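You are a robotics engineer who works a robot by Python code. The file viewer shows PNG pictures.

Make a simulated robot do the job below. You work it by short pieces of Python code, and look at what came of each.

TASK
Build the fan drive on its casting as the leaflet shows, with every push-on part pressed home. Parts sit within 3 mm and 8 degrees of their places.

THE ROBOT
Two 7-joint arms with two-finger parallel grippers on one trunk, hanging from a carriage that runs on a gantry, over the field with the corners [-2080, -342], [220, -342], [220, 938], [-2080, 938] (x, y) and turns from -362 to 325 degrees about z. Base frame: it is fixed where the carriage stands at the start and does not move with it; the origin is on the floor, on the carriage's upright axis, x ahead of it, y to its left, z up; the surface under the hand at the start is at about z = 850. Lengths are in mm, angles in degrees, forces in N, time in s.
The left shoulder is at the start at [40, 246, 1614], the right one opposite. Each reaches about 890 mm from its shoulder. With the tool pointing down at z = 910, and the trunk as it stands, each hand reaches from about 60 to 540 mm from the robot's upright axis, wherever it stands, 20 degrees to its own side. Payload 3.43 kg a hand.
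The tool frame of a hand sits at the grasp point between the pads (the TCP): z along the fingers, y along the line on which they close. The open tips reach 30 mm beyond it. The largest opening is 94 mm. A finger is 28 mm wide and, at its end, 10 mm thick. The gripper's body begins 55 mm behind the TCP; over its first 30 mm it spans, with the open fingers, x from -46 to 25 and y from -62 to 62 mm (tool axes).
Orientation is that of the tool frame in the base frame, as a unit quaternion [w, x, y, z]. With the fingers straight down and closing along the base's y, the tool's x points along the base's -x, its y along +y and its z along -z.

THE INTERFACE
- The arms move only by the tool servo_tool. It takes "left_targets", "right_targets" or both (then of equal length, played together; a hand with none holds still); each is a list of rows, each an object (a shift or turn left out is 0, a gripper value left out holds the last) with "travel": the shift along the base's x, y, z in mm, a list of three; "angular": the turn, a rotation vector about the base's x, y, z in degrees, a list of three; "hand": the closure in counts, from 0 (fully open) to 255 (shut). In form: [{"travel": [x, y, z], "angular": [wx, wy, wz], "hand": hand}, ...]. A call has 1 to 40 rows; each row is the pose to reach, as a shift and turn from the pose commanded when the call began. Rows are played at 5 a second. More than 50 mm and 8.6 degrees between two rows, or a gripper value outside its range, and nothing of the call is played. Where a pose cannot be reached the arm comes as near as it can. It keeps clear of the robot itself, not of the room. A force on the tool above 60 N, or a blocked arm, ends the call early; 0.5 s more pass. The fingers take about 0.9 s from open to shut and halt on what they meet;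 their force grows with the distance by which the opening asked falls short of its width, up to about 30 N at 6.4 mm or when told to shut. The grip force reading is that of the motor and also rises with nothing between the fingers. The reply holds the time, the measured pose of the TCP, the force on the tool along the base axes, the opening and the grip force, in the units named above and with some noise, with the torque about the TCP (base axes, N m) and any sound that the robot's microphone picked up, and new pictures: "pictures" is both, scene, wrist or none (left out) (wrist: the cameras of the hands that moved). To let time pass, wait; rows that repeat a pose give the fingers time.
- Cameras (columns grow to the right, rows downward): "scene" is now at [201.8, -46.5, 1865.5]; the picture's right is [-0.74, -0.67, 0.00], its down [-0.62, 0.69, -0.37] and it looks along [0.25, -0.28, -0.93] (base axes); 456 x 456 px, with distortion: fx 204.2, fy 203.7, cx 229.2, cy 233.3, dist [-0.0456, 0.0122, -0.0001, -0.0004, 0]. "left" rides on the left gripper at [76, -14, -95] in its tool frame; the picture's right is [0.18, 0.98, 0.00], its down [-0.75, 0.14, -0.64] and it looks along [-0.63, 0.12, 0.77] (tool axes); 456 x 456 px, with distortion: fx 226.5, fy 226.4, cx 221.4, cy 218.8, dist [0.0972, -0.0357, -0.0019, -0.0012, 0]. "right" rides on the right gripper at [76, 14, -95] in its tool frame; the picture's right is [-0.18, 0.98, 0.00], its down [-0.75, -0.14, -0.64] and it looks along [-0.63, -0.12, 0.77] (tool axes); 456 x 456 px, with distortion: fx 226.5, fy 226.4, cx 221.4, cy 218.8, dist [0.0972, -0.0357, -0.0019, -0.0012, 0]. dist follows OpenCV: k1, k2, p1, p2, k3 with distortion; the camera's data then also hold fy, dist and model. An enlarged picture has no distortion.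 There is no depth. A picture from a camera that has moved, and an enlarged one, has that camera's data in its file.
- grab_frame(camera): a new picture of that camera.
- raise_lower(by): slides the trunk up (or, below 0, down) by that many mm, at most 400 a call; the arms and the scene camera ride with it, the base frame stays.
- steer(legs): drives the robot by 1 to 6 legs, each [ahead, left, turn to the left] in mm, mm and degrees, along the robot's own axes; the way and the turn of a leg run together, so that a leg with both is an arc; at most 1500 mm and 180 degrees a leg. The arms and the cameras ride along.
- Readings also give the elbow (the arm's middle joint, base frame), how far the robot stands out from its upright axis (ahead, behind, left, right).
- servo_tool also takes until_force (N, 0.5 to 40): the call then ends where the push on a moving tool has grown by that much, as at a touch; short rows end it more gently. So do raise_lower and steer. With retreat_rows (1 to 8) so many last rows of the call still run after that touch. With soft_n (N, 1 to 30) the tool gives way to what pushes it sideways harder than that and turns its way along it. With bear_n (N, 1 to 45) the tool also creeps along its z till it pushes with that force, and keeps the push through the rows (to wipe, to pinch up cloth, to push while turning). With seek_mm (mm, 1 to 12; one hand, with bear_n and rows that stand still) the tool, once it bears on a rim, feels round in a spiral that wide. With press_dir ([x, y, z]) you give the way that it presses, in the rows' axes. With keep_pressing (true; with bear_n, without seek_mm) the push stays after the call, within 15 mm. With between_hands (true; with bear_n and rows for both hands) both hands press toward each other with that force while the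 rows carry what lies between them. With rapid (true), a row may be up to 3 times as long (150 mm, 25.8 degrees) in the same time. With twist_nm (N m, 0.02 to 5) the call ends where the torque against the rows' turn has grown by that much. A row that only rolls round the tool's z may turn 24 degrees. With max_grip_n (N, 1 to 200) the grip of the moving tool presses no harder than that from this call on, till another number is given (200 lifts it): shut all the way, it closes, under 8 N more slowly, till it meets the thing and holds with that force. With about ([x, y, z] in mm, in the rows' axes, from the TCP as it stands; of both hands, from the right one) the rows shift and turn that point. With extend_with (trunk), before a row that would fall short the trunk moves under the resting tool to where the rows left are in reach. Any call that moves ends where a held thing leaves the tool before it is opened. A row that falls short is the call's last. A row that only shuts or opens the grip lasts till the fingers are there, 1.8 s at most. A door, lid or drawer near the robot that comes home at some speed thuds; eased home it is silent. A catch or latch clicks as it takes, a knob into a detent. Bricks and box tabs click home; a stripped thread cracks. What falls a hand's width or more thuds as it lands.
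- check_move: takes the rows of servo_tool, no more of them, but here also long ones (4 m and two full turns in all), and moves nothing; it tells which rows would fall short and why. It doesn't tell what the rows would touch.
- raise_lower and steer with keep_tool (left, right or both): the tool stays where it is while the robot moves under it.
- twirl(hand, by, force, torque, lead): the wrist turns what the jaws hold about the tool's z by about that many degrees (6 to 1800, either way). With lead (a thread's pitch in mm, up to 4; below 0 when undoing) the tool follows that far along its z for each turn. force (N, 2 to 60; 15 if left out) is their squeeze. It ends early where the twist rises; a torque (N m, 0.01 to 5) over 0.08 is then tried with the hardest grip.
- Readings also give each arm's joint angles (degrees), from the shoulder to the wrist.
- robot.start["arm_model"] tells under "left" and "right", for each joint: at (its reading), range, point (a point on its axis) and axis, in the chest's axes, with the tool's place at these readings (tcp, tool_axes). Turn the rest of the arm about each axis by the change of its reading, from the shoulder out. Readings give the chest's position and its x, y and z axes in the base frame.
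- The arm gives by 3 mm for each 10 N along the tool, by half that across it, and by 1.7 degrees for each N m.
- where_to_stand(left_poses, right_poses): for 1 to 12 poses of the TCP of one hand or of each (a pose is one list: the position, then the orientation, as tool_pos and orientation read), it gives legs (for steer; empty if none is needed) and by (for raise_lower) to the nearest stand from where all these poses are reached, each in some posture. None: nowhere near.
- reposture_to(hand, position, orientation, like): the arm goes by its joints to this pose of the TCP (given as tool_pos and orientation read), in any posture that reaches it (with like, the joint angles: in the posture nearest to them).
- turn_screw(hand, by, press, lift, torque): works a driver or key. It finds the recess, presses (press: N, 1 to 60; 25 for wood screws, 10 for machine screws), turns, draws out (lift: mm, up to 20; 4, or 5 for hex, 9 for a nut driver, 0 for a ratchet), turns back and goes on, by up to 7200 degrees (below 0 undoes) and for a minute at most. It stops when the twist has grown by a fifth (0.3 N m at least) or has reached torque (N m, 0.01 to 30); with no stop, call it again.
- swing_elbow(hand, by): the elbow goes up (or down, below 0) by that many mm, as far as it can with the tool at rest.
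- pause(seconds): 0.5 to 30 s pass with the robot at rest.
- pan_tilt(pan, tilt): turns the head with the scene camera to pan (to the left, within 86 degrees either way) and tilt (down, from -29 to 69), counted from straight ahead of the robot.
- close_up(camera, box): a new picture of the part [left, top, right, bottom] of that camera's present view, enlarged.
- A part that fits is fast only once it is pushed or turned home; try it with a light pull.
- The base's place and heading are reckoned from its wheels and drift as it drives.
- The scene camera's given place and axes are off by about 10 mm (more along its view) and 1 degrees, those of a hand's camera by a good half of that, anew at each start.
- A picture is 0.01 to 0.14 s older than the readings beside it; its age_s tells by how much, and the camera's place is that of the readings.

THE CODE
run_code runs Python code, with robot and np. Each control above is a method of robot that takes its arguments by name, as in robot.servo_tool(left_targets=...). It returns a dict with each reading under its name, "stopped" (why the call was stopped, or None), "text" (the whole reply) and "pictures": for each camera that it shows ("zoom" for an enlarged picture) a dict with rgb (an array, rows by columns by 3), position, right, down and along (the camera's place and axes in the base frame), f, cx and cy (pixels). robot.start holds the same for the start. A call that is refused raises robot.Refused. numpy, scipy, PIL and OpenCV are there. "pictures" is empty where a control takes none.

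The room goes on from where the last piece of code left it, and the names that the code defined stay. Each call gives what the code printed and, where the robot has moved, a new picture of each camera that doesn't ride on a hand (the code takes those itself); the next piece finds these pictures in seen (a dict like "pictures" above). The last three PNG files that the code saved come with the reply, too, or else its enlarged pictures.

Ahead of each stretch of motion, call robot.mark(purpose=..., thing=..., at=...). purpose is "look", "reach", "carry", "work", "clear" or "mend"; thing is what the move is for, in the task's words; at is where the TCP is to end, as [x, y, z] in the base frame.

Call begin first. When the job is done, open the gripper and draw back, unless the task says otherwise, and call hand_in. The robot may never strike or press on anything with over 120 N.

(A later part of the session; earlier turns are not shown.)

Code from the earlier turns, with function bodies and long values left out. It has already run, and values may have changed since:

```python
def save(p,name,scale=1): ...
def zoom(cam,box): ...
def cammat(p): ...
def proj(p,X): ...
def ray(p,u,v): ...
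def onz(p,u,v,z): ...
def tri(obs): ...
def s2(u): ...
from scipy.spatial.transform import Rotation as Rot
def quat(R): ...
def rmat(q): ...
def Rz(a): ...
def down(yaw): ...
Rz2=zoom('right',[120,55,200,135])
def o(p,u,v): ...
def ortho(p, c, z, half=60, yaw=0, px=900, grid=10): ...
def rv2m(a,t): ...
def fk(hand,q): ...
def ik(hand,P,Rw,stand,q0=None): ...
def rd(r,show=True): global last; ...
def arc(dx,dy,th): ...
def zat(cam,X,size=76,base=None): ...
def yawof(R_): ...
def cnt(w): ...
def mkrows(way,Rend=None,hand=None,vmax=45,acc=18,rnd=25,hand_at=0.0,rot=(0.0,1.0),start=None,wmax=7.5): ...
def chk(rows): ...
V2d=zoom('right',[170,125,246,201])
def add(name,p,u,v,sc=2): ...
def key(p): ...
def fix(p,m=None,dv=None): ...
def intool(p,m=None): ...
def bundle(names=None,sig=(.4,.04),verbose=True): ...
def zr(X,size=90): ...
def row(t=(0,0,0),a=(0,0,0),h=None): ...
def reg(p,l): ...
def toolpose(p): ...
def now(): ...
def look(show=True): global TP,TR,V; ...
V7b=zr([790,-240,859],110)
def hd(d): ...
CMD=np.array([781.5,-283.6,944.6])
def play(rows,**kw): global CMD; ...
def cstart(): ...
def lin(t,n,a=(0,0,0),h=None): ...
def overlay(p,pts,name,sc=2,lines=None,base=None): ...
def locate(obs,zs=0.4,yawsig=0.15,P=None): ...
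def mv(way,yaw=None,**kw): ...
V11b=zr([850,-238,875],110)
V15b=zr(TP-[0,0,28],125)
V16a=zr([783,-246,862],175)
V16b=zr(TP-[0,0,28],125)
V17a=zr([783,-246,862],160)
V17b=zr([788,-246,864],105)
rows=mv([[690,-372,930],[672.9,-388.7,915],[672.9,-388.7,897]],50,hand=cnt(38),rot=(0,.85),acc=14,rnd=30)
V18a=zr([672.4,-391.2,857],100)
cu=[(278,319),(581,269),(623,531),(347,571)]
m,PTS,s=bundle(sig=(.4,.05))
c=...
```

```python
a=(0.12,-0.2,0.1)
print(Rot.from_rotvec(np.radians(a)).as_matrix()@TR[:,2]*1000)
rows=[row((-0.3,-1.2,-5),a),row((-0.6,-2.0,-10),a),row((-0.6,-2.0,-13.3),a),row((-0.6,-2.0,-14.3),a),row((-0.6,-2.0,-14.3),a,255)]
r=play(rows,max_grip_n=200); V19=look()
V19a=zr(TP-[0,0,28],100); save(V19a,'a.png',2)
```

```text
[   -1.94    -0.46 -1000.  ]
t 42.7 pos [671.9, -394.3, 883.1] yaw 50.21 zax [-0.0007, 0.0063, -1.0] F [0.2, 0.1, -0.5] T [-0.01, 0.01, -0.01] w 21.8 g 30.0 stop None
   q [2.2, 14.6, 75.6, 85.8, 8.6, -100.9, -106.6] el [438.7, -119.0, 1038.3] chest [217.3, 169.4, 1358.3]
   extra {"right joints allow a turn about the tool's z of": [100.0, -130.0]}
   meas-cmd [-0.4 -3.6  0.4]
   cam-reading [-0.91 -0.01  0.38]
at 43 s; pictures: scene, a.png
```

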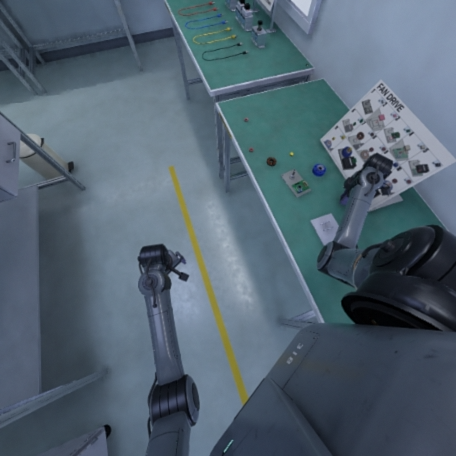

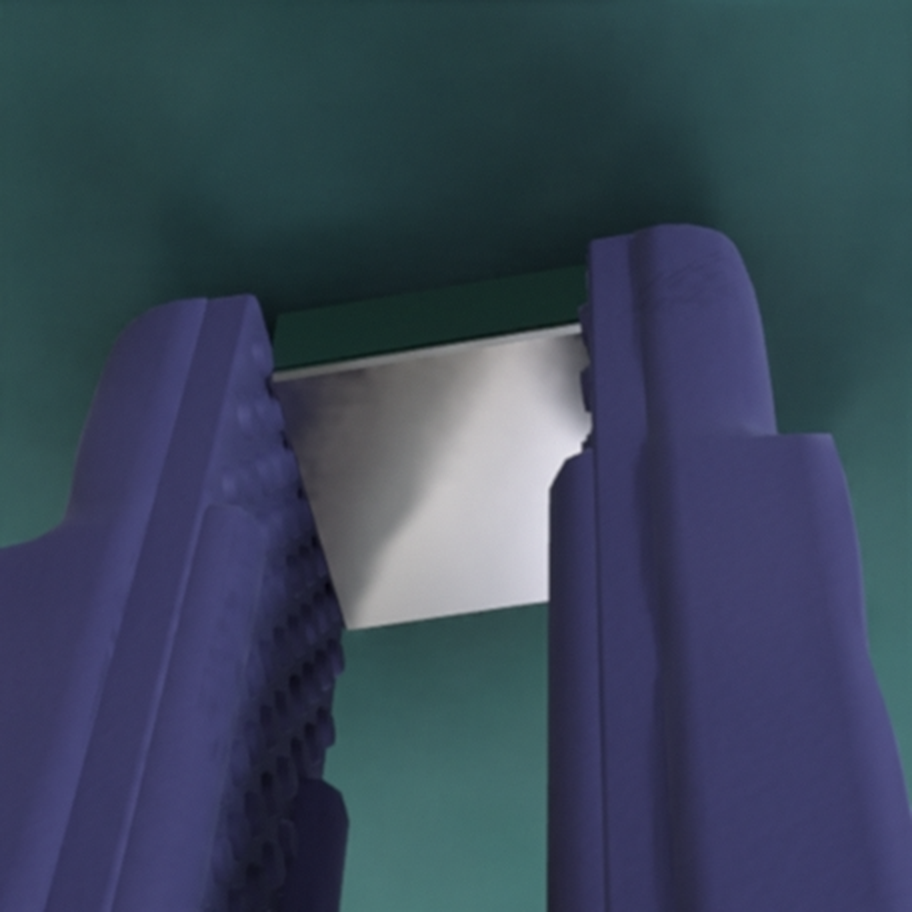

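```python
ZT=849.1; TIP=31.2
t19=intool(V19a)
print([onz(*o(t19,*uv),34.0) for uv in [(279,313),(585,264)]])
for z in (24,25): print(z,[onz(*o(t19,*uv),z) for uv in [(272,375),(580,323),(347,631),(549,600)]])
dv17=locate([('pin2',V17b,322,282),('pin1',V17b,792,634),('pl1',V17b,47,227),('pl2',V17b,812,98)])
f17=fix(V17b,None,dv17)
fc=np.array([onz(*o(f17,*uv),864.5) for uv in [(419,392),(622,360),(645,541),(453,570)]]); print(fc,fc.mean(0),hd(fc[1]-fc[0]+fc[2]-fc[3])-90,np.linalg.norm(fc-np.roll(fc,1,0),axis=1))
fo=np.array([onz(*o(f17,*uv),863.5) for uv in [(409,375),(632,340),(655,544),(445,574)]]); print(fo.mean(0),np.linalg.norm(fo-np.roll(fo,1,0),axis=1))
bc=np.array([onz(*o(f17,*uv),861.6) for uv in [(42,254),(813,123),(839,645),(190,735)]]); print(bc,bc.mean(0),hd(bc[1]-bc[0]+bc[2]-bc[3])-90,np.linalg.norm(bc-np.roll(bc,1,0),axis=1))
hc=np.array([onz(*o(f17,*uv),869.5) for uv in [(102,436),(247,409),(304,656),(173,673)]]); print(hc,hc.mean(0),np.linalg.norm(hc-np.roll(hc,1,0),axis=1))
hp=np.array([onz(*o(f17,*uv),861.8) for uv in [(196,433),(209,482),(222,530),(235,578)]]); print(hp,hp.mean(0))
```

```text
[array([ 10.  , -11.27,  34.  ]), array([10.14, 11.03, 34.  ])]
24 [array([ 10.51, -10.56,  24.  ]), array([10.91, 10.73, 24.  ]), array([-11.38, -10.49,  24.  ]), array([-11.06,   4.89,  24.  ])]
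25 [array([  9.98, -10.81,  25.  ]), array([10.38, 10.65, 25.  ]), array([-12.08, -10.74,  25.  ]), array([-11.76,   4.76,  25.  ])]
   view shift [ 0.31 -0.16 -0.1   0.01] -> tool [ 785.41 -254.06  920.1 ] res [-0.5  0.2  0.1 -0.4  0.4 -0.2  0.   0.2 -0.2  0.1]
[[ 782.43 -249.2   864.5 ]
 [ 780.16 -231.93  864.5 ]
 [ 797.6  -229.5   864.5 ]
 [ 799.96 -246.9   864.5 ]] [ 790.04 -239.38  864.5 ] 7.61404191257752 [17.68 17.42 17.6  17.56]
[ 789.91 -239.31  863.5 ] [19.77 19.13 19.82 19.32]
[[ 770.37 -280.04  861.6 ]
 [ 762.03 -216.96  861.6 ]
 [ 811.22 -210.43  861.6 ]
 [ 819.44 -273.62  861.6 ]] [ 790.76 -245.26  861.6 ] 7.470892683284376 [49.49 63.63 49.62 63.72]
[[ 783.02 -275.85  869.5 ]
 [ 781.02 -263.41  869.5 ]
 [ 805.49 -260.69  869.5 ]
 [ 806.9  -272.87  869.5 ]] [ 794.11 -268.21  869.5 ] [24.07 12.6  24.62 12.26]
[[ 786.89 -269.13  861.8 ]
 [ 791.71 -268.53  861.8 ]
 [ 796.6  -267.9   861.8 ]
 [ 801.67 -267.25  861.8 ]] [ 794.22 -268.2   861.8 ]
at 43 s; pictures: none, as the robot has not moved
```

```python
FEN=np.array([790.0,-239.35]); HDR=np.array([794.15,-268.2]); PCBC=bc.mean(0)
for n,uv,z in [('B1',(42,254),861.6),('B2',(813,123),861.6),('B3',(839,645),861.6),('B4',(190,735),861.6),('CP1',(580,275),870.2),('CP2',(731,251),870.2)]: PTS[n]=onz(*o(f17,*uv),z); add(n,V17b,*uv)
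robot.mark(purpose='carry',thing='shield can',at=[789.1,-239.4,898])
rows=mv([[672.5,-390,932],[789.8,-236.6,932],[789.8,-236.6,905]],7.2,rot=(.15,.85),acc=12,rnd=30); chk(rows)
r=play(rows); V20=look()
V20a=zr([783,-246,862],160); V20b=zr([784,-246,864],120); save(V20a,'a.png',2); save(V20b,'b.png',2)
```

```text
12 rows: every row is in reach
t 45.4 pos [790.0, -239.8, 907.2] yaw 7.11 zax [-0.0021, 0.0019, -1.0] F [0.7, -1.1, 0.0] T [-0.02, -0.01, 0.01] w 21.8 g 30.2 stop None
   q [5.3, 16.0, 43.7, 88.3, 30.8, -105.5, -54.4] el [467.1, -105.0, 1041.2] chest [217.3, 169.4, 1358.0]
   extra {"right joints allow a turn about the tool's z of": [20.0, -190.0]}
   meas-cmd [ 0.2 -3.2  2.2]
   cam-reading [-2.15 -0.91 -1.05]
at 45 s; pictures: scene, a.png, b.png
```

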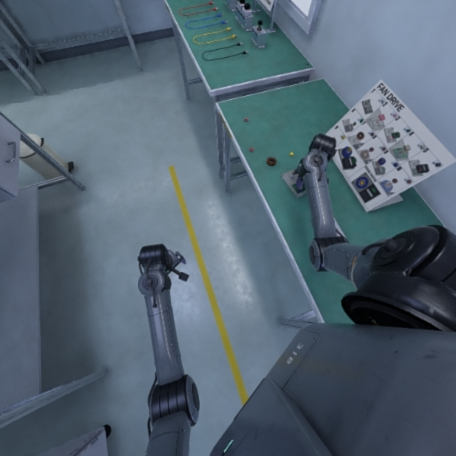

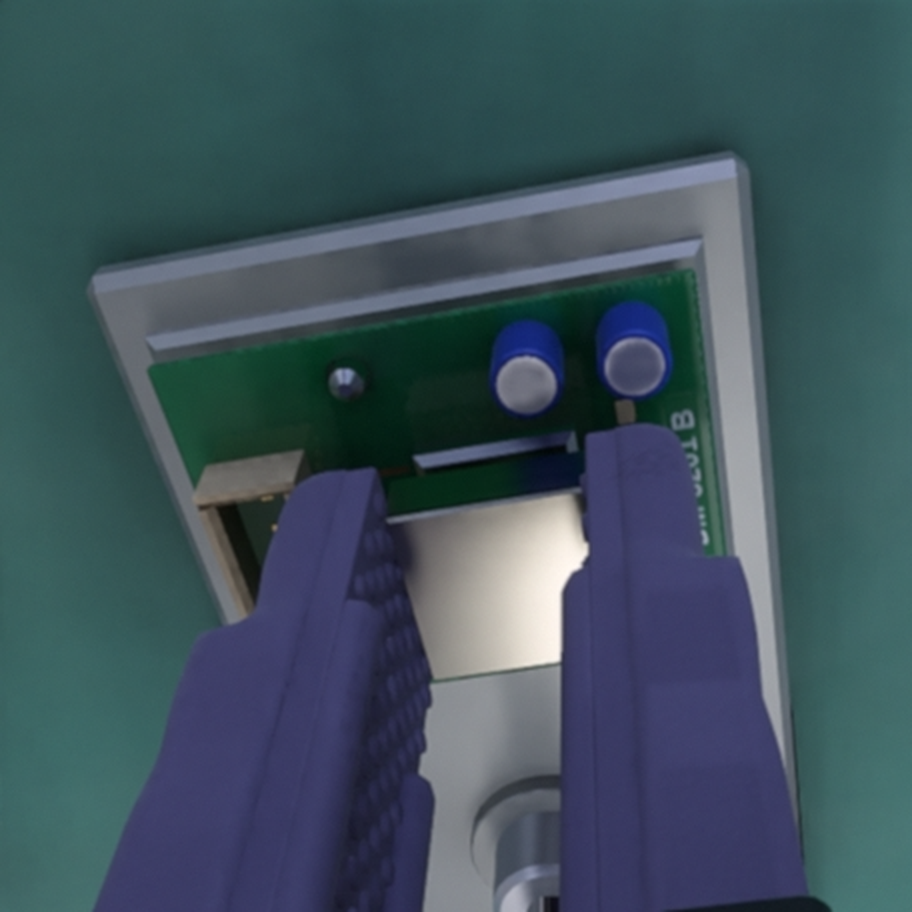

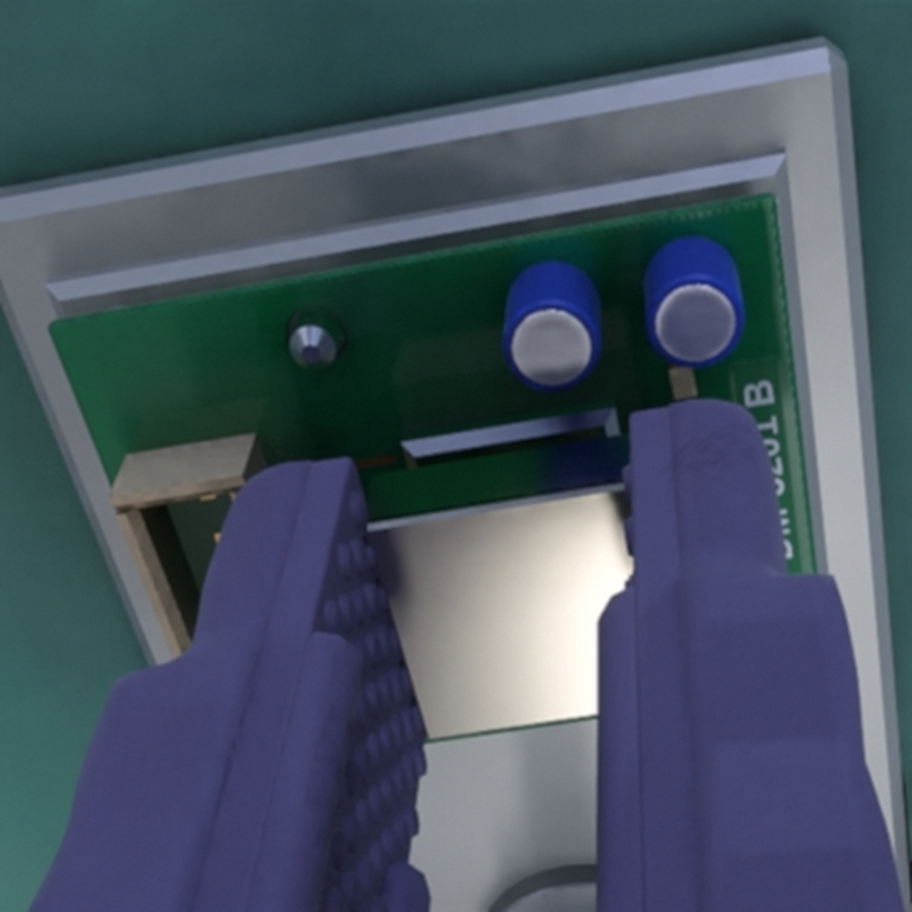

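```python
PTS['F1'],PTS['F2']=fc[0],fc[1]
dv=locate([('pin2',V20b,311,355),('pl1',V20b,60,302),('pl2',V20b,775,178),('cs2',V20b,830,69),('cs1',V20a,95,294),('F1',V20b,413,459),('F2',V20b,605,425),('CP1',V20b,551,344),('CP2',V20b,695,323)],zs=1)
cc=TP+dv[:3]+TR@[-0.9,-0.1,34]; print(cc,FEN-cc[:2])
```

```text
view shift [-1.32  0.27 -0.99 -0.11] -> tool [ 788.68 -239.53  906.21] res [-0.3 -0.3 -0.4 -0.   0.7 -1.3  0.1  2.  -0.   0.3  0.4 -1.8 -0.5 -0.4
  0.4  1.3 -0.4 -0.1 -1.  -0.7]
[ 789.51 -239.46  872.21] [0.49 0.11]
at 45 s; pictures: none, as the robot has not moved
```

```python
rows=[row((0.4,0.1,-3)),row((0.4,0.1,-5.5))]+[row((0.4,0.1,-5.5-0.8*i)) for i in range(1,14)]
r=play(rows,until_force=6,soft_n=2); V21=look()
V21b=zr([784,-246,864],120); save(V21b,'b.png',2)
```

```text
t 47.8 pos [788.8, -238.8, 896.3] yaw 7.11 zax [-0.0021, 0.0019, -1.0] F [-0.8, -0.8, 1.1] T [0.08, -0.02, -0.04] w 21.8 g 30.5 stop stopped in row 10 (right hand): the force on the tool changed by as much as was asked; the commanded pose now lies on the row's line, as far along as the tool got
   q [5.7, 15.3, 44.2, 87.2, 30.6, -104.0, -54.8] el [469.2, -101.3, 1040.4] chest [217.3, 169.3, 1358.0]
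   extra {"right joints allow a turn about the tool's z of": [20.0, -190.0], 'heard': 'snap', 'stopped in row 10 (right hand)': "the force on the tool changed by as much as was asked; the commanded pose now lies on the row's line, as far along as the tool got"}
   meas-cmd [-1.4 -2.3  0. ]
   cam-reading [-0.76 -1.28  1.38]
at 48 s; pictures: scene, b.png
```

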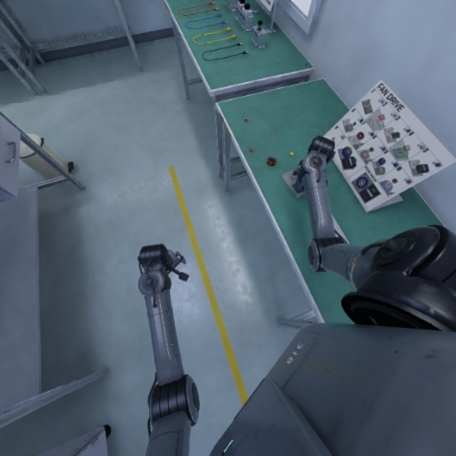

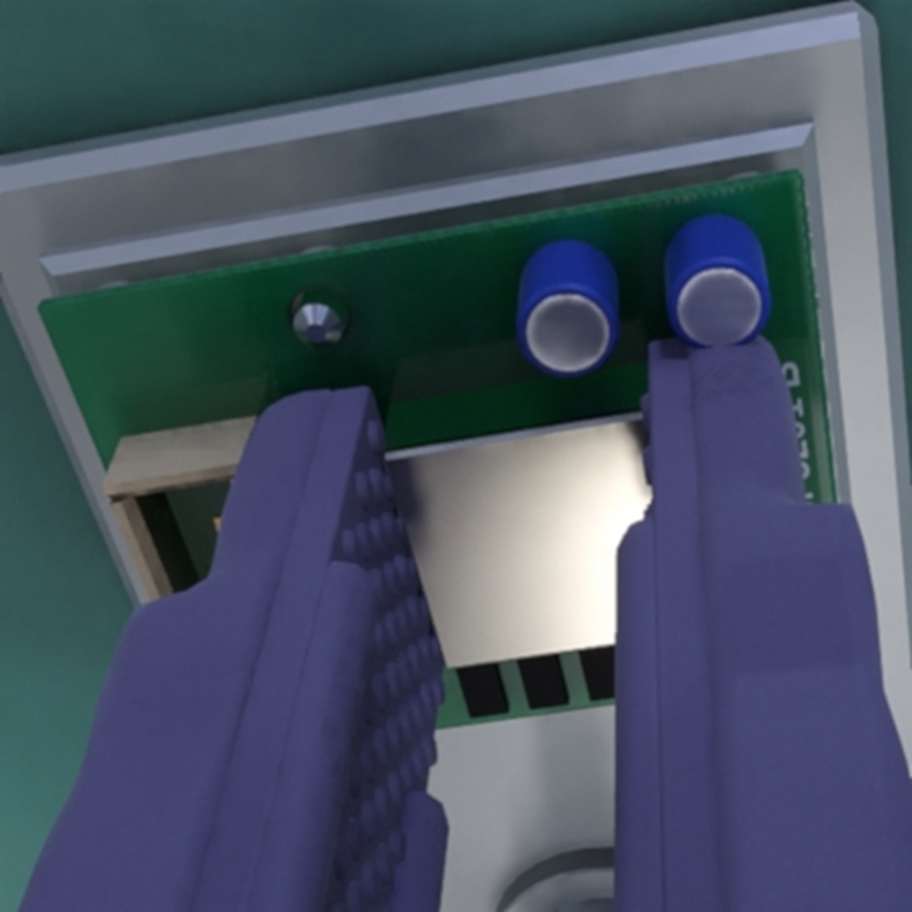

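```python
robot.mark(purpose='work',thing='shield can',at=[789,-239,896])
r=play([row((0,0,-2)),row((0,0,-3.5)),row((0,0,-4)),row((0,0,-1.5)),row((0,0,0.5)),row((0,0,1.5))]); V22=look()
V22b=zr(TP-[5,7,32],120); save(V22b,'b.png',2)
```

```text
t 49.2 pos [789.9, -240.0, 898.6] yaw 7.11 zax [-0.0021, 0.0019, -1.0] F [0.0, -0.3, -1.3] T [0.01, -0.03, 0.01] w 21.8 g 29.8 stop None
   q [5.8, 15.5, 44.1, 87.1, 30.5, -104.1, -54.6] el [466.5, -101.2, 1039.6] chest [217.3, 169.4, 1357.9]
   extra {"right joints allow a turn about the tool's z of": [20.0, -190.0]}
   meas-cmd [-0.3 -3.5  0.8]
   cam-reading [-1.28  0.19  0.48]
at 49 s; pictures: scene, b.png
```

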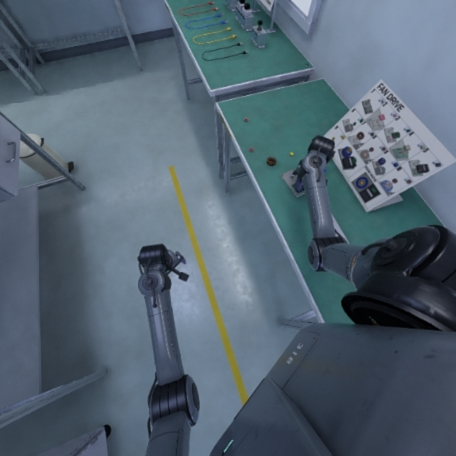

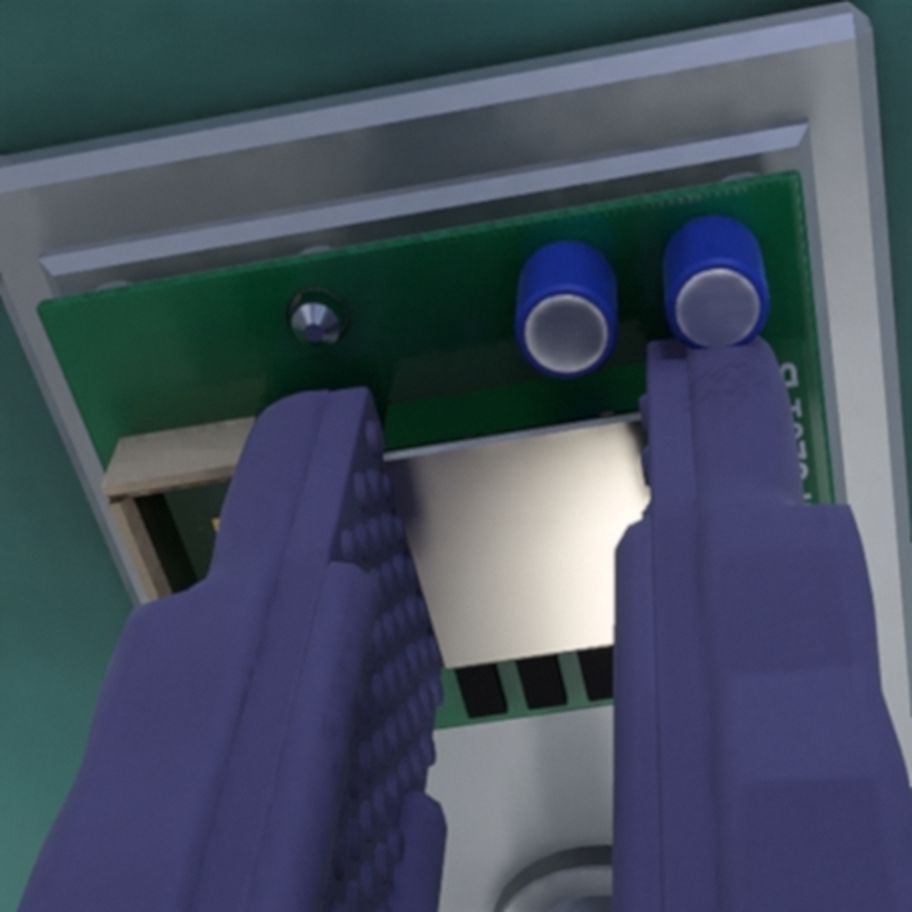

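```python
robot.mark(purpose='clear',thing='shield can',at=[786,-242,925])
r=play([row((0,0,-1.5)),row((0,0,-1.5),h=cnt(25.3)),row((0,0,2)),row((0,0,12)),row((-3,-2,27))]); V23=look()
V23b=zr([786,-246,864],110); save(V23b,'a.png',2)
dv0=np.array([0.01,1.95,1.03,0.09,-0.06,-0.07])
f0=fix(Rz2,None,dv0)
cv=np.array([onz(*o(f0,*uv),869.5) for uv in [(267,110),(731,307),(594,840),(181,684)]]); print(cv,cv.mean(0),hd(cv[1]-cv[0]+cv[2]-cv[3]),np.linalg.norm(cv-np.roll(cv,1,0),axis=1))
print([onz(*o(f0,*uv),ZT) for uv in [(309,85),(749,277)]])
C=cv.mean(0)
rows=mv([[700,-260,938],[C[0]+.5,C[1]+2.5,938],[C[0]+.5,C[1]+2.5,910]],58,hand=cnt(90),hand_at=.2,rot=(0.05,.9),acc=16,rnd=30); chk(rows)
```

```text
t 50.7 pos [785.7, -240.5, 926.2] yaw 7.11 zax [-0.002, -0.0001, -1.0] F [-0.2, -0.1, -0.1] T [0.02, 0.01, 0.01] w 25.9 g 0.0 stop None
   q [4.3, 17.0, 43.5, 91.3, 30.3, -108.7, -53.4] el [465.6, -113.0, 1043.7] chest [217.3, 169.4, 1358.0]
   extra {"right joints allow a turn about the tool's z of": [10.0, -180.0]}
   meas-cmd [-1.5 -2.   1.4]
   cam-reading [-1.43 -1.66 -0.16]
[[ 243.33 -355.88  869.5 ]
 [ 273.26 -305.87  869.5 ]
 [ 334.89 -343.41  869.5 ]
 [ 304.72 -393.2   869.5 ]] [ 289.05 -349.59  869.5 ] 58.94167877117018 [71.84 58.27 72.17 58.22]
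[array([ 243.25, -355.73,  849.1 ]), array([ 273.43, -306.07,  849.1 ])]
15 rows: every row is in reach
at 51 s; pictures: scene, a.png
```

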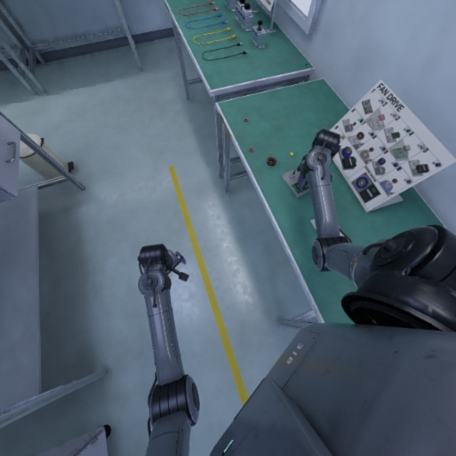

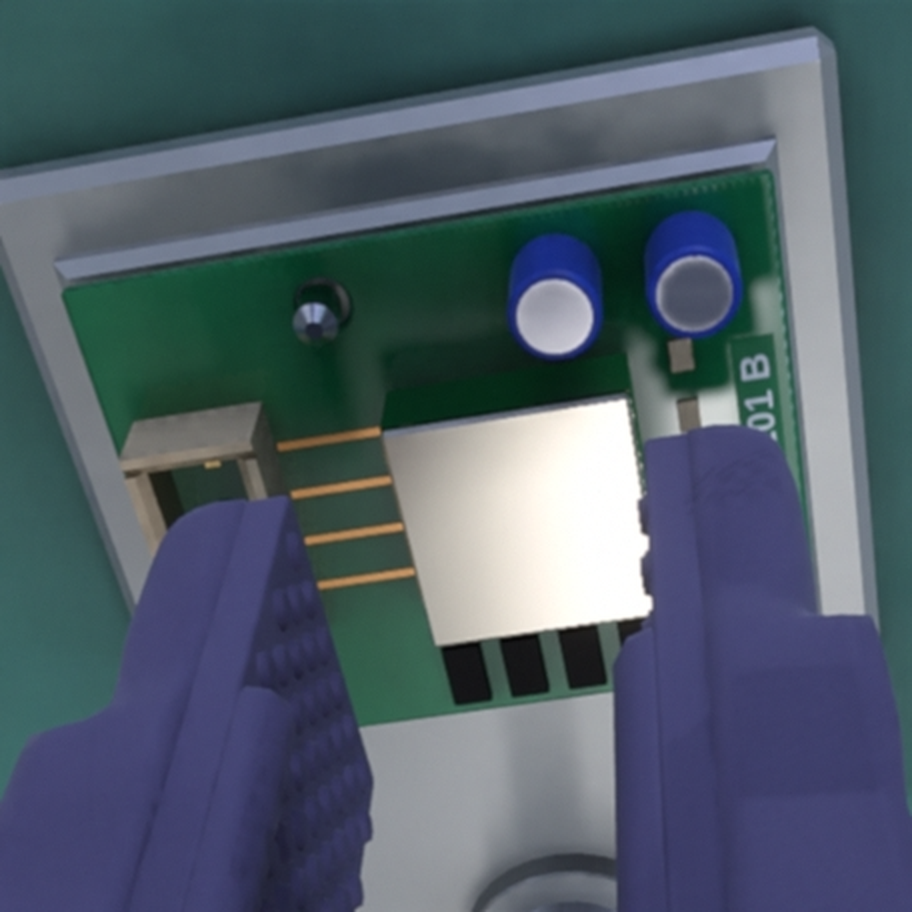

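```python
robot.mark(purpose='reach',thing='cover',at=[289,-350,888])
rows=mv([[700,-260,938],[C[0]+.5,C[1]+2.5,938],[C[0]+.5,C[1]+2.5,910]],58.8,hand=cnt(90),hand_at=.2,rot=(0.05,.9),acc=16,rnd=30)
r=play(rows); V24=look()
V24a=zr(C,190); save(V24,'a.png',2); save(V24a,'b.png',2)
```

```text
t 54.8 pos [287.6, -351.5, 910.5] yaw 58.98 zax [-0.0057, 0.006, -1.0] F [-0.2, -0.5, -0.5] T [0.0, 0.02, 0.0] w 90.7 g 0.1 stop None
   q [5.7, -6.4, 132.2, 116.7, -1.1, -108.3, -161.6] el [373.9, -7.3, 1018.3] chest [217.3, 169.3, 1358.3]
   extra {"right joints allow a turn about the tool's z of": [130.0, -20.0]}
   meas-cmd [-1.95 -4.41  0.5 ]
   cam-reading [-0.63 -0.74  1.29]
at 55 s; pictures: scene, a.png, b.png
```

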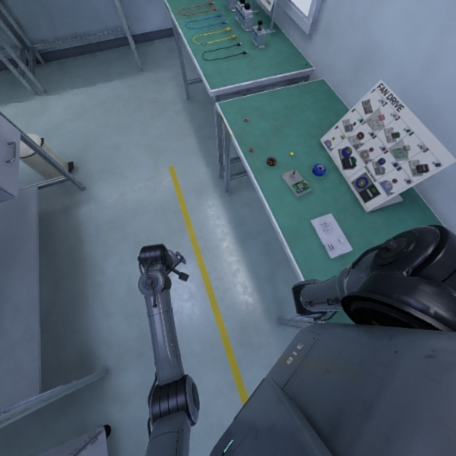

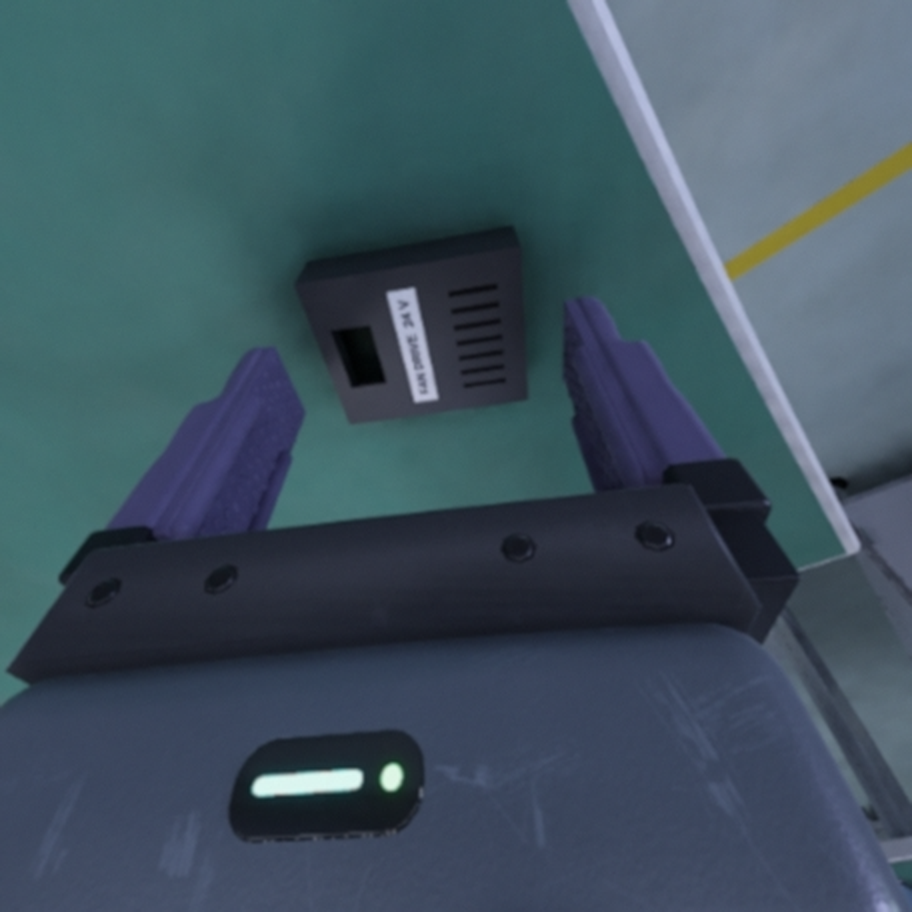

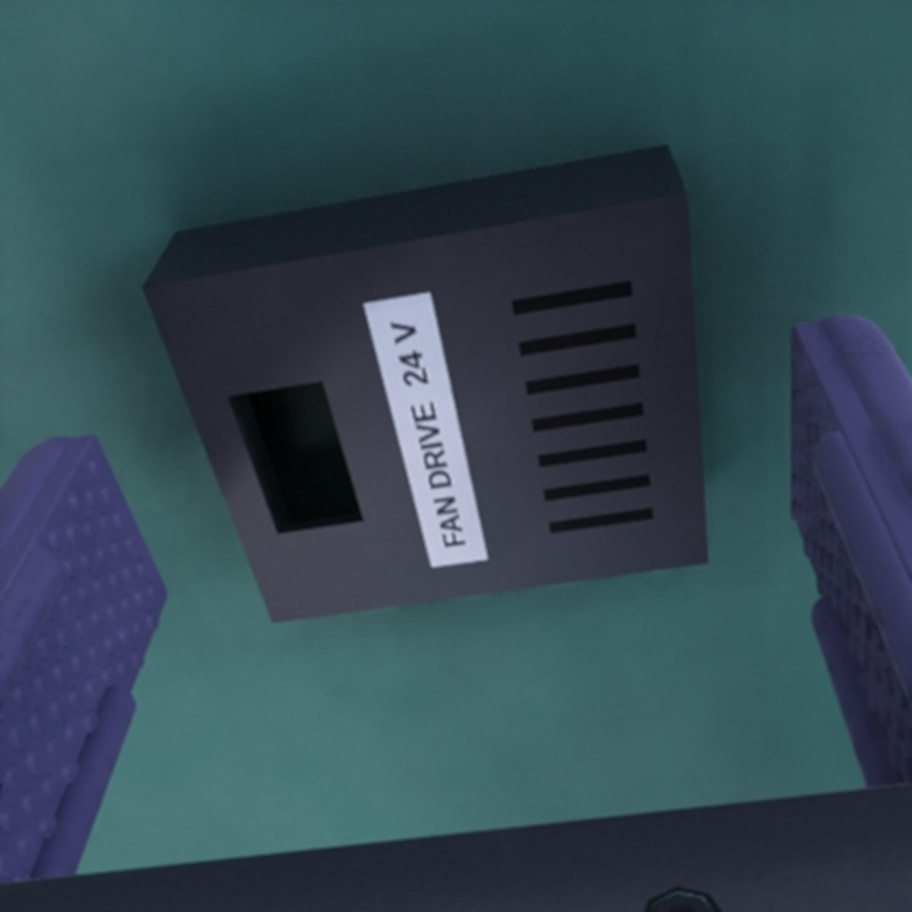

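```python
f=fix(V24a)
b=np.array([onz(*o(f,*uv),ZT) for uv in [(176,233),(667,146)]]); print(b,np.linalg.norm(b[1]-b[0]),hd(b[1]-b[0])-90)
for z in (869,870,871):
    cv=np.array([onz(*o(f,*uv),z) for uv in [(144,288),(686,194),(708,562),(272,622)]]); print(z,cv[:2].ravel(),cv.mean(0),hd(cv[1]-cv[0]+cv[2]-cv[3])-90,np.linalg.norm(cv-np.roll(cv,1,0),axis=1))
cv=np.array([onz(*o(f,*uv),870) for uv in [(144,288),(686,194),(708,562),(272,622)]])
def level(yaw=None,k=1.0):
    R_=now()[1]; Rg=down(yawof(R_) if yaw is None else yaw)
    rv=np.degrees(Rot.from_matrix(Rg@R_.T).as_rotvec()); rv[:2]*=k; return rv
d=cv.mean(0)-TP; d[2]=888.5-TP[2]; a=level(hd(cv[1]-cv[0]+cv[2]-cv[3])-90-0.3,.8); print(d,a)
assert np.linalg.norm(d[:2])<7
rows=[row(d*[.6,.6,.2],a*.6),row(d*[1,1,.55],a),row(d*[1,1,.85],a),row(d,a),row(d,a,255)]
r=play(rows); V25=look()
V25a=zr(TP-[0,0,22],170); save(V25a,'a.png',2)
```

```text
[[ 304.22 -393.84  849.1 ]
 [ 243.11 -356.99  849.1 ]] 71.35643336603798 58.9103507888517
869 [ 304.18 -393.69  869.    243.1  -356.95  869.  ] [ 288.49 -350.78  869.  ] 58.96937753508891 [57.36 71.29 57.37 71.61]
870 [ 303.67 -393.78  870.    243.01 -357.3   870.  ] [ 288.08 -351.17  870.  ] 58.96937753508894 [56.96 70.79 56.97 71.1 ]
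871 [ 303.16 -393.88  871.    242.92 -357.65  871.  ] [ 287.68 -351.57  871.  ] 58.96937753508894 [56.56 70.29 56.57 70.6 ]
[  0.48   0.33 -22.  ] [-0.27 -0.26 -0.31]
t 57.3 pos [289.8, -350.9, 890.1] yaw 58.31 zax [-0.0033, -0.0064, -1.0] F [-0.1, 0.2, -0.1] T [0.03, 0.03, 0.02] w 71.4 g 29.6 stop None
   q [6.8, -7.2, 132.4, 114.4, -1.0, -104.2, -161.3] el [375.9, -0.3, 1018.2] chest [217.2, 169.3, 1358.2]
   extra {"right joints allow a turn about the tool's z of": [140.0, -30.0]}
   meas-cmd [-0.23 -4.14  2.1 ]
   cam-reading [-0.55 -1.32 -0.27]
at 57 s; pictures: scene, a.png
```

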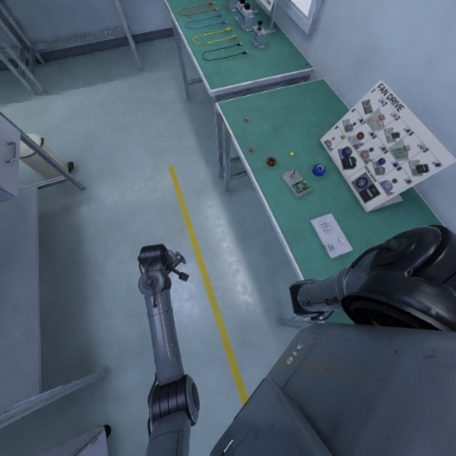

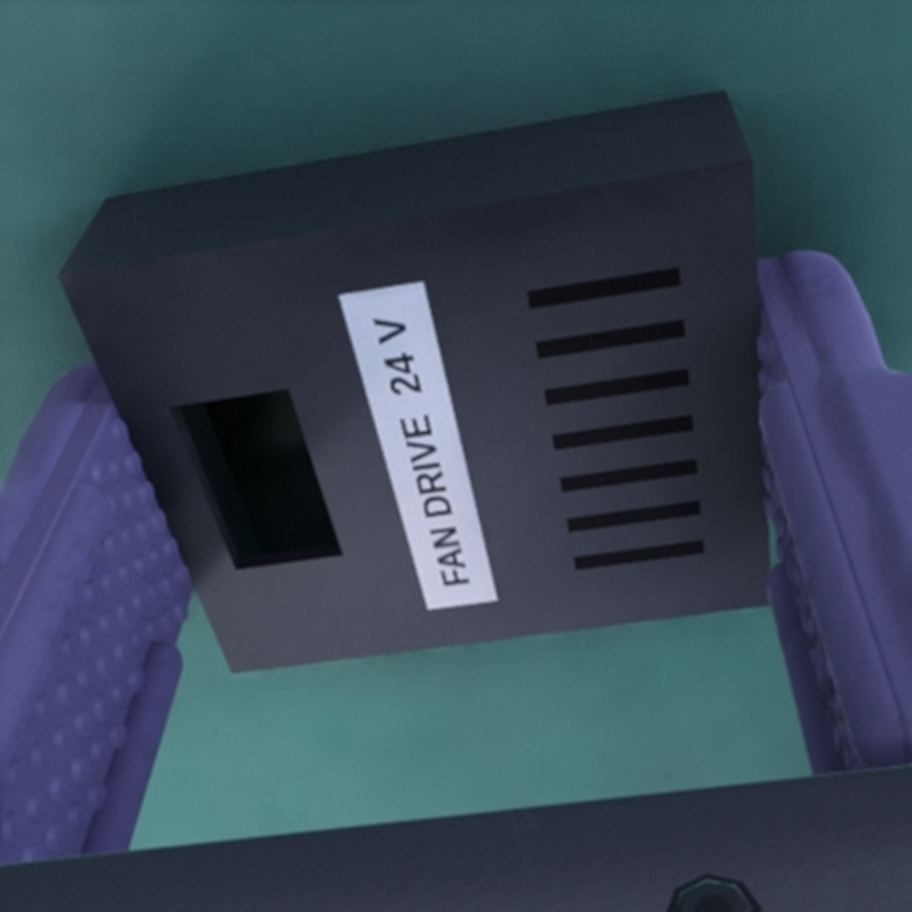

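```python
t=intool(V25a)
for zb in (40,41):
    b=np.array([onz(*o(t,*uv),zb) for uv in [(107,199),(725,91)]]); print(zb,b.ravel(),np.linalg.norm(b[1]-b[0]))
    cv=np.array([onz(*o(t,*uv),zb-20) for uv in [(59,276),(751,158),(771,605),(232,672)]]); print(cv[:,:2].ravel(),cv.mean(0),np.linalg.norm(cv-np.roll(cv,1,0),axis=1))
CVT=cv.mean(0)
f7b=fix(V7b,None,np.array([0.46,0.58,0,0,0.01,0.04]))
pl=np.array([onz(*o(f7b,*uv),855.9) for uv in [(49,241),(741,125),(708,611)]]); print(pl,(pl[0]+pl[2])/2,np.linalg.norm(np.diff(pl,axis=0),axis=1),hd(pl[1]-pl[0])-90)
PLC=np.array([790.56,-245.12])
T=PLC-(down(7.2)@CVT)[:2]; print(T)
robot.mark(purpose='carry',thing='cover',at=[float(T[0]),float(T[1]),897])
rows=mv([[CMD[0]+3,CMD[1],940],[T[0]+.8,T[1]+2.8,940],[T[0]+.8,T[1]+2.8,917]],7.0,rot=(.08,.9),acc=13,rnd=30); chk(rows)
r=play(rows); V26=look()
V26a=zr([783,-246,866],185); V26b=zr([765,-248,862],125); save(V26a,'a.png',2); save(V26b,'b.png',2)
```

```text
40 [ 29.19 -36.19  40.    29.41  35.79  40.  ] 71.9798822191864
[ 28.95 -36.25  29.35  35.78 -28.65  35.84 -28.65 -36.06] [ 0.25 -0.17 20.  ] [57.6  72.03 57.99 71.9 ]
41 [ 28.85 -36.59  41.    29.07  35.9   41.  ] 72.48916309852655
[ 28.56 -36.71  28.95  35.91 -29.52  35.97 -29.52 -36.53] [-0.38 -0.34 21.  ] [58.08 72.63 58.47 72.49]
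[[ 768.62 -281.31  855.9 ]
 [ 760.09 -215.71  855.9 ]
 [ 812.06 -208.96  855.9 ]] [ 790.34 -245.14  855.9 ] [66.16 52.41] 7.407625325292429
[ 790.14 -244.83]
16 rows: every row is in reach
t 61.0 pos [789.1, -247.5, 916.6] yaw 7.22 zax [0.0021, -0.0019, -1.0] F [0.2, -0.4, 0.6] T [-0.02, 0.01, 0.0] w 71.4 g 29.9 stop None
   q [7.9, 13.1, 52.6, 90.6, 5.3, -105.7, -38.0] el [469.4, -88.1, 1037.5] chest [217.3, 169.3, 1358.3]
   extra {"right joints allow a turn about the tool's z of": [0.0, -180.0]}
   meas-cmd [-1.84 -5.47 -0.4 ]
   cam-reading [ 0.07 -0.7   0.83]
at 61 s; pictures: scene, a.png, b.png
```

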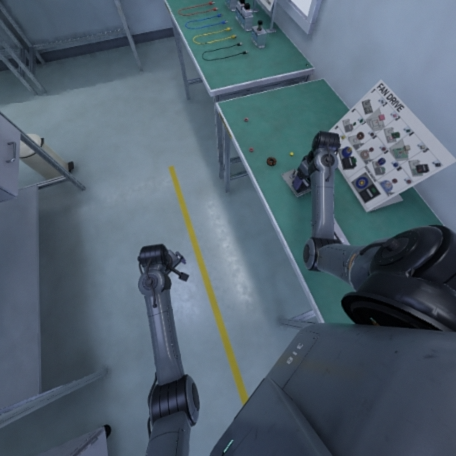

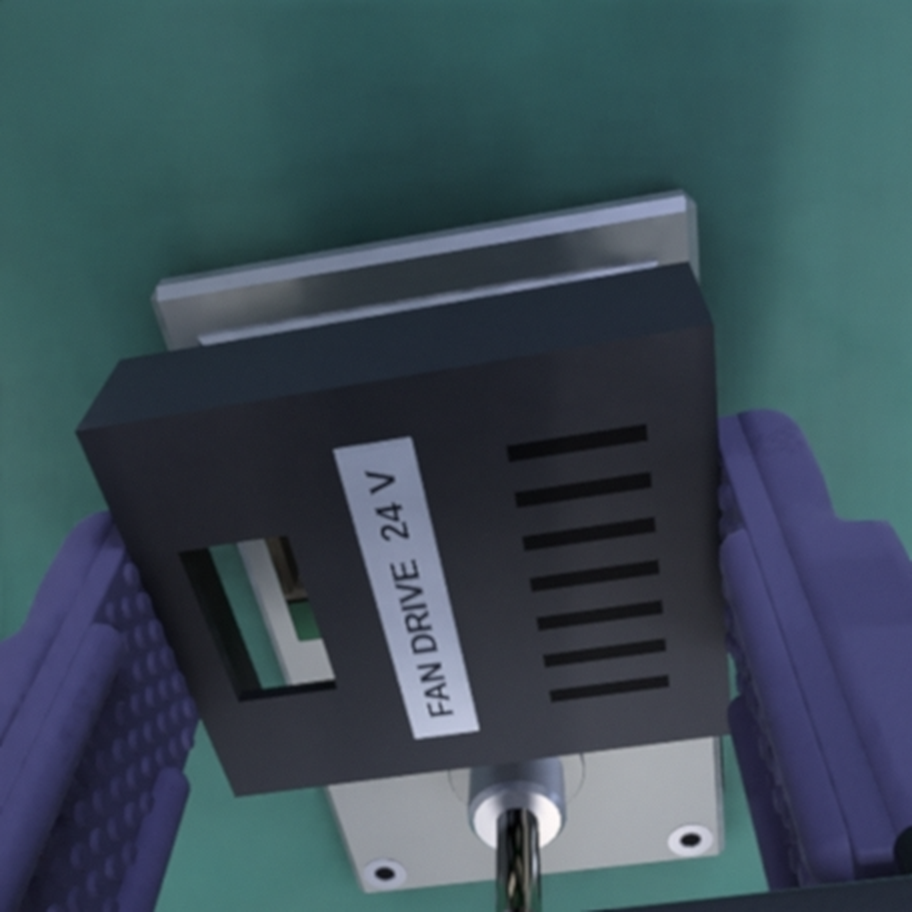

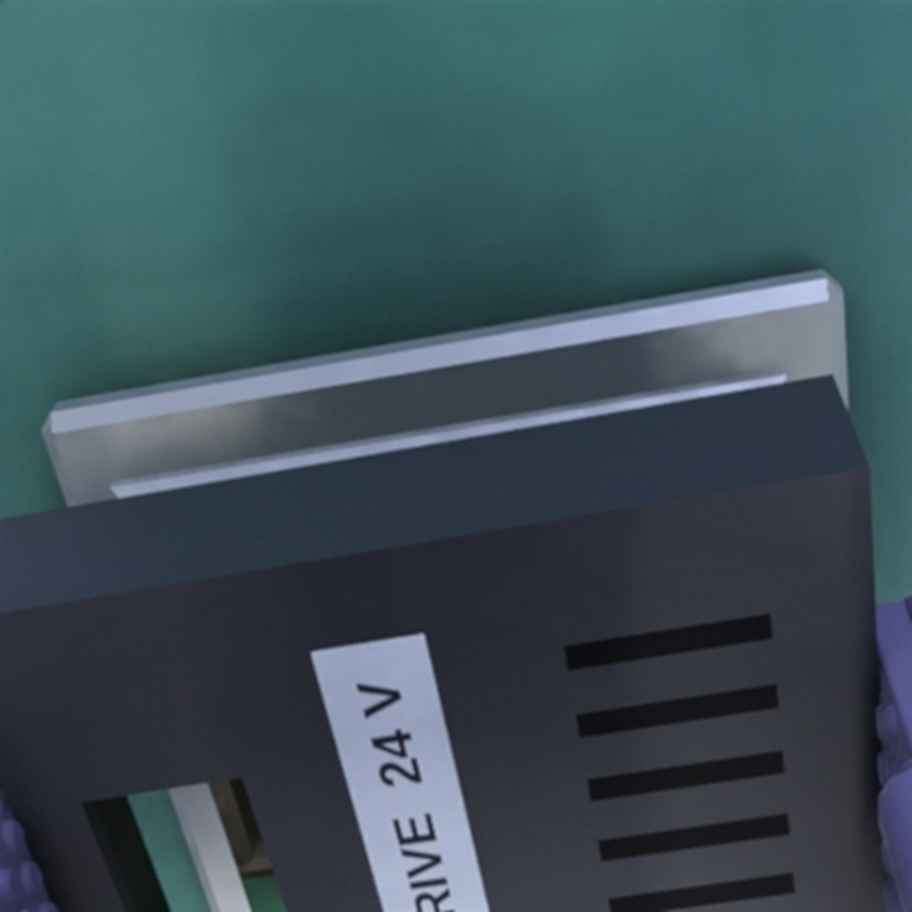

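```python
PTS['po1'],PTS['po2']=pl[0],pl[1]
dv=locate([('cs1',V26b,51,433),('cs2',V26b,828,302),('scr1',V26a,690,840),('po1',V26b,110,485),('po2',V26b,787,373)],zs=.7)
PTS['scr2']=onz(*o(fix(V26a,None,dv),385,873),854.75); print(PTS['scr2'],hd(PTS['scr1']-PTS['scr2'])-90)
add('cs1',V26b,51,433);add('cs2',V26b,828,302);add('scr1',V26a,690,840);add('scr2',V26a,385,873);add('scr2',V11b,260,543)
t=intool(V26a)
cv=np.array([onz(*o(t,*uv),20) for uv in [(77,433),(713,323),(731,733),(235,797)]]); print(cv.mean(0),np.linalg.norm(cv-np.roll(cv,1,0),axis=1))
b=np.array([onz(*o(t,*uv),40) for uv in [(121,360),(689,263)]]); print(b)
CVT=np.r_[cv.mean(0)[:2],40]
PLC=np.array([790.45,-245.13])
cc=TP+dv[:3]+TR@CVT; e=PLC-cc[:2]; print(cc,e, hd(Rz(dv[5])@TR@(cv[1]-cv[0]+cv[2]-cv[3]))-90)
```

```text
view shift [-1.59  1.41  0.54  0.24] -> tool [ 787.51 -246.09  917.14] res [-0.3  0.7  0.5 -0.9  0.1  0.3  0.3  1.  -0.6 -0.6  0.8  1.6]
[ 883.18 -265.67  854.75] 6.886974786268581
[ 0.24 -0.15 20.  ] [57.64 72.04 57.76 72.02]
[[ 29.31 -36.04  40.  ]
 [ 29.25  35.84  40.  ]]
[ 787.37 -246.34  877.14] [3.08 1.21] 7.861356603898116
at 61 s; pictures: none, as the robot has not moved
```

```python
a=np.array([0,0,-0.3])
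r=play([row((1.5,.6,-2),a*.5),row((2.8,1.0,-6),a),row((2.8,1.0,-10),a),row((2.8,1.0,-12.5),a),row((2.8,1.0,-13.3),a)]); V27=look()
V27a=zr([783,-246,866],185); V27b=zr([765,-248,862],140); save(V27a,'a.png',2); save(V27b,'b.png',2)
```

```text
t 62.2 pos [791.9, -243.0, 904.9] yaw 6.65 zax [0.0002, -0.004, -1.0] F [0.0, -0.4, -0.4] T [-0.01, -0.01, -0.02] w 71.4 g 30.4 stop None
   q [8.0, 12.8, 52.1, 88.7, 5.6, -103.7, -37.3] el [471.3, -85.9, 1038.4] chest [217.2, 169.4, 1358.3]
   extra {"right joints allow a turn about the tool's z of": [10.0, -190.0]}
   meas-cmd [-1.84 -1.97  1.2 ]
   cam-reading [-0.6  -1.54 -0.97]
at 62 s; pictures: scene, a.png, b.png
```

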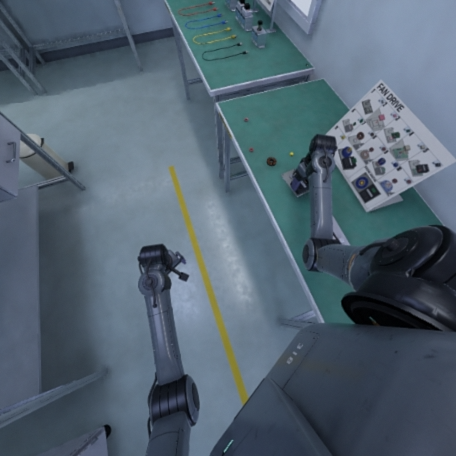

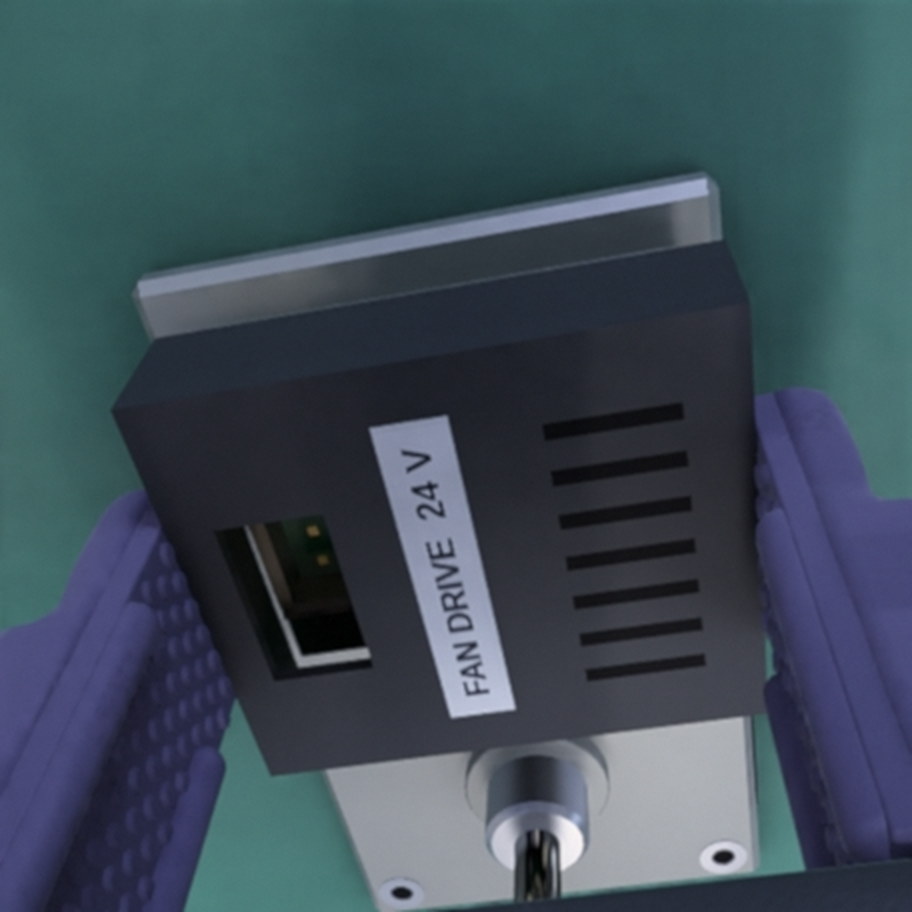

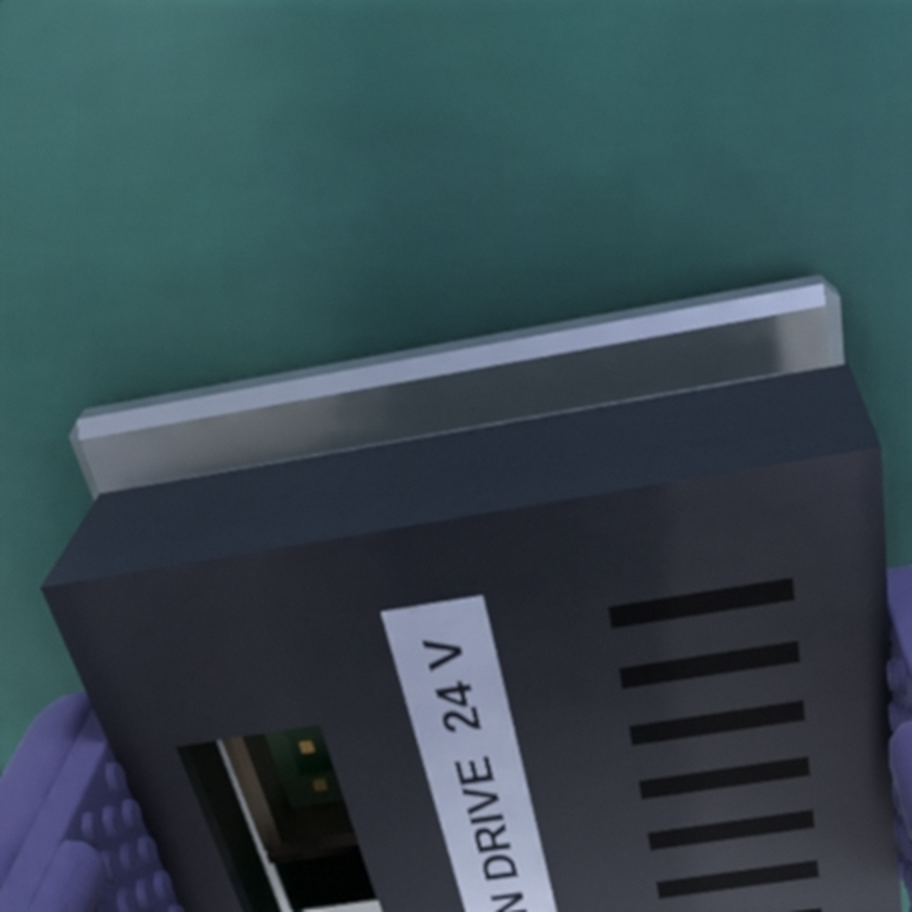

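```python
dv=locate([('cs1',V27b,79,441),('cs2',V27b,826,306),('scr1',V27a,723,857),('scr2',V27a,402,893)],zs=.7)
add('cs1',V27b,79,441);add('cs2',V27b,826,306);add('scr1',V27a,723,857);add('scr2',V27a,402,893)
cc=TP+dv[:3]+TR@CVT; e=PLC-cc[:2]; print(cc,e, hd(Rz(dv[5])@TR@(cv[1]-cv[0]+cv[2]-cv[3]))-90)
```

```text
view shift [-1.7   0.38 -0.57  0.18] -> tool [ 790.2  -242.62  904.33] res [ 0.1  0.4 -0.6 -0.3  0.4  0.1  0.6 -0.5 -0.8  1.2]
[ 789.98 -242.96  864.33] [ 0.47 -2.17] 7.232874564498189
at 62 s; pictures: none, as the robot has not moved
```

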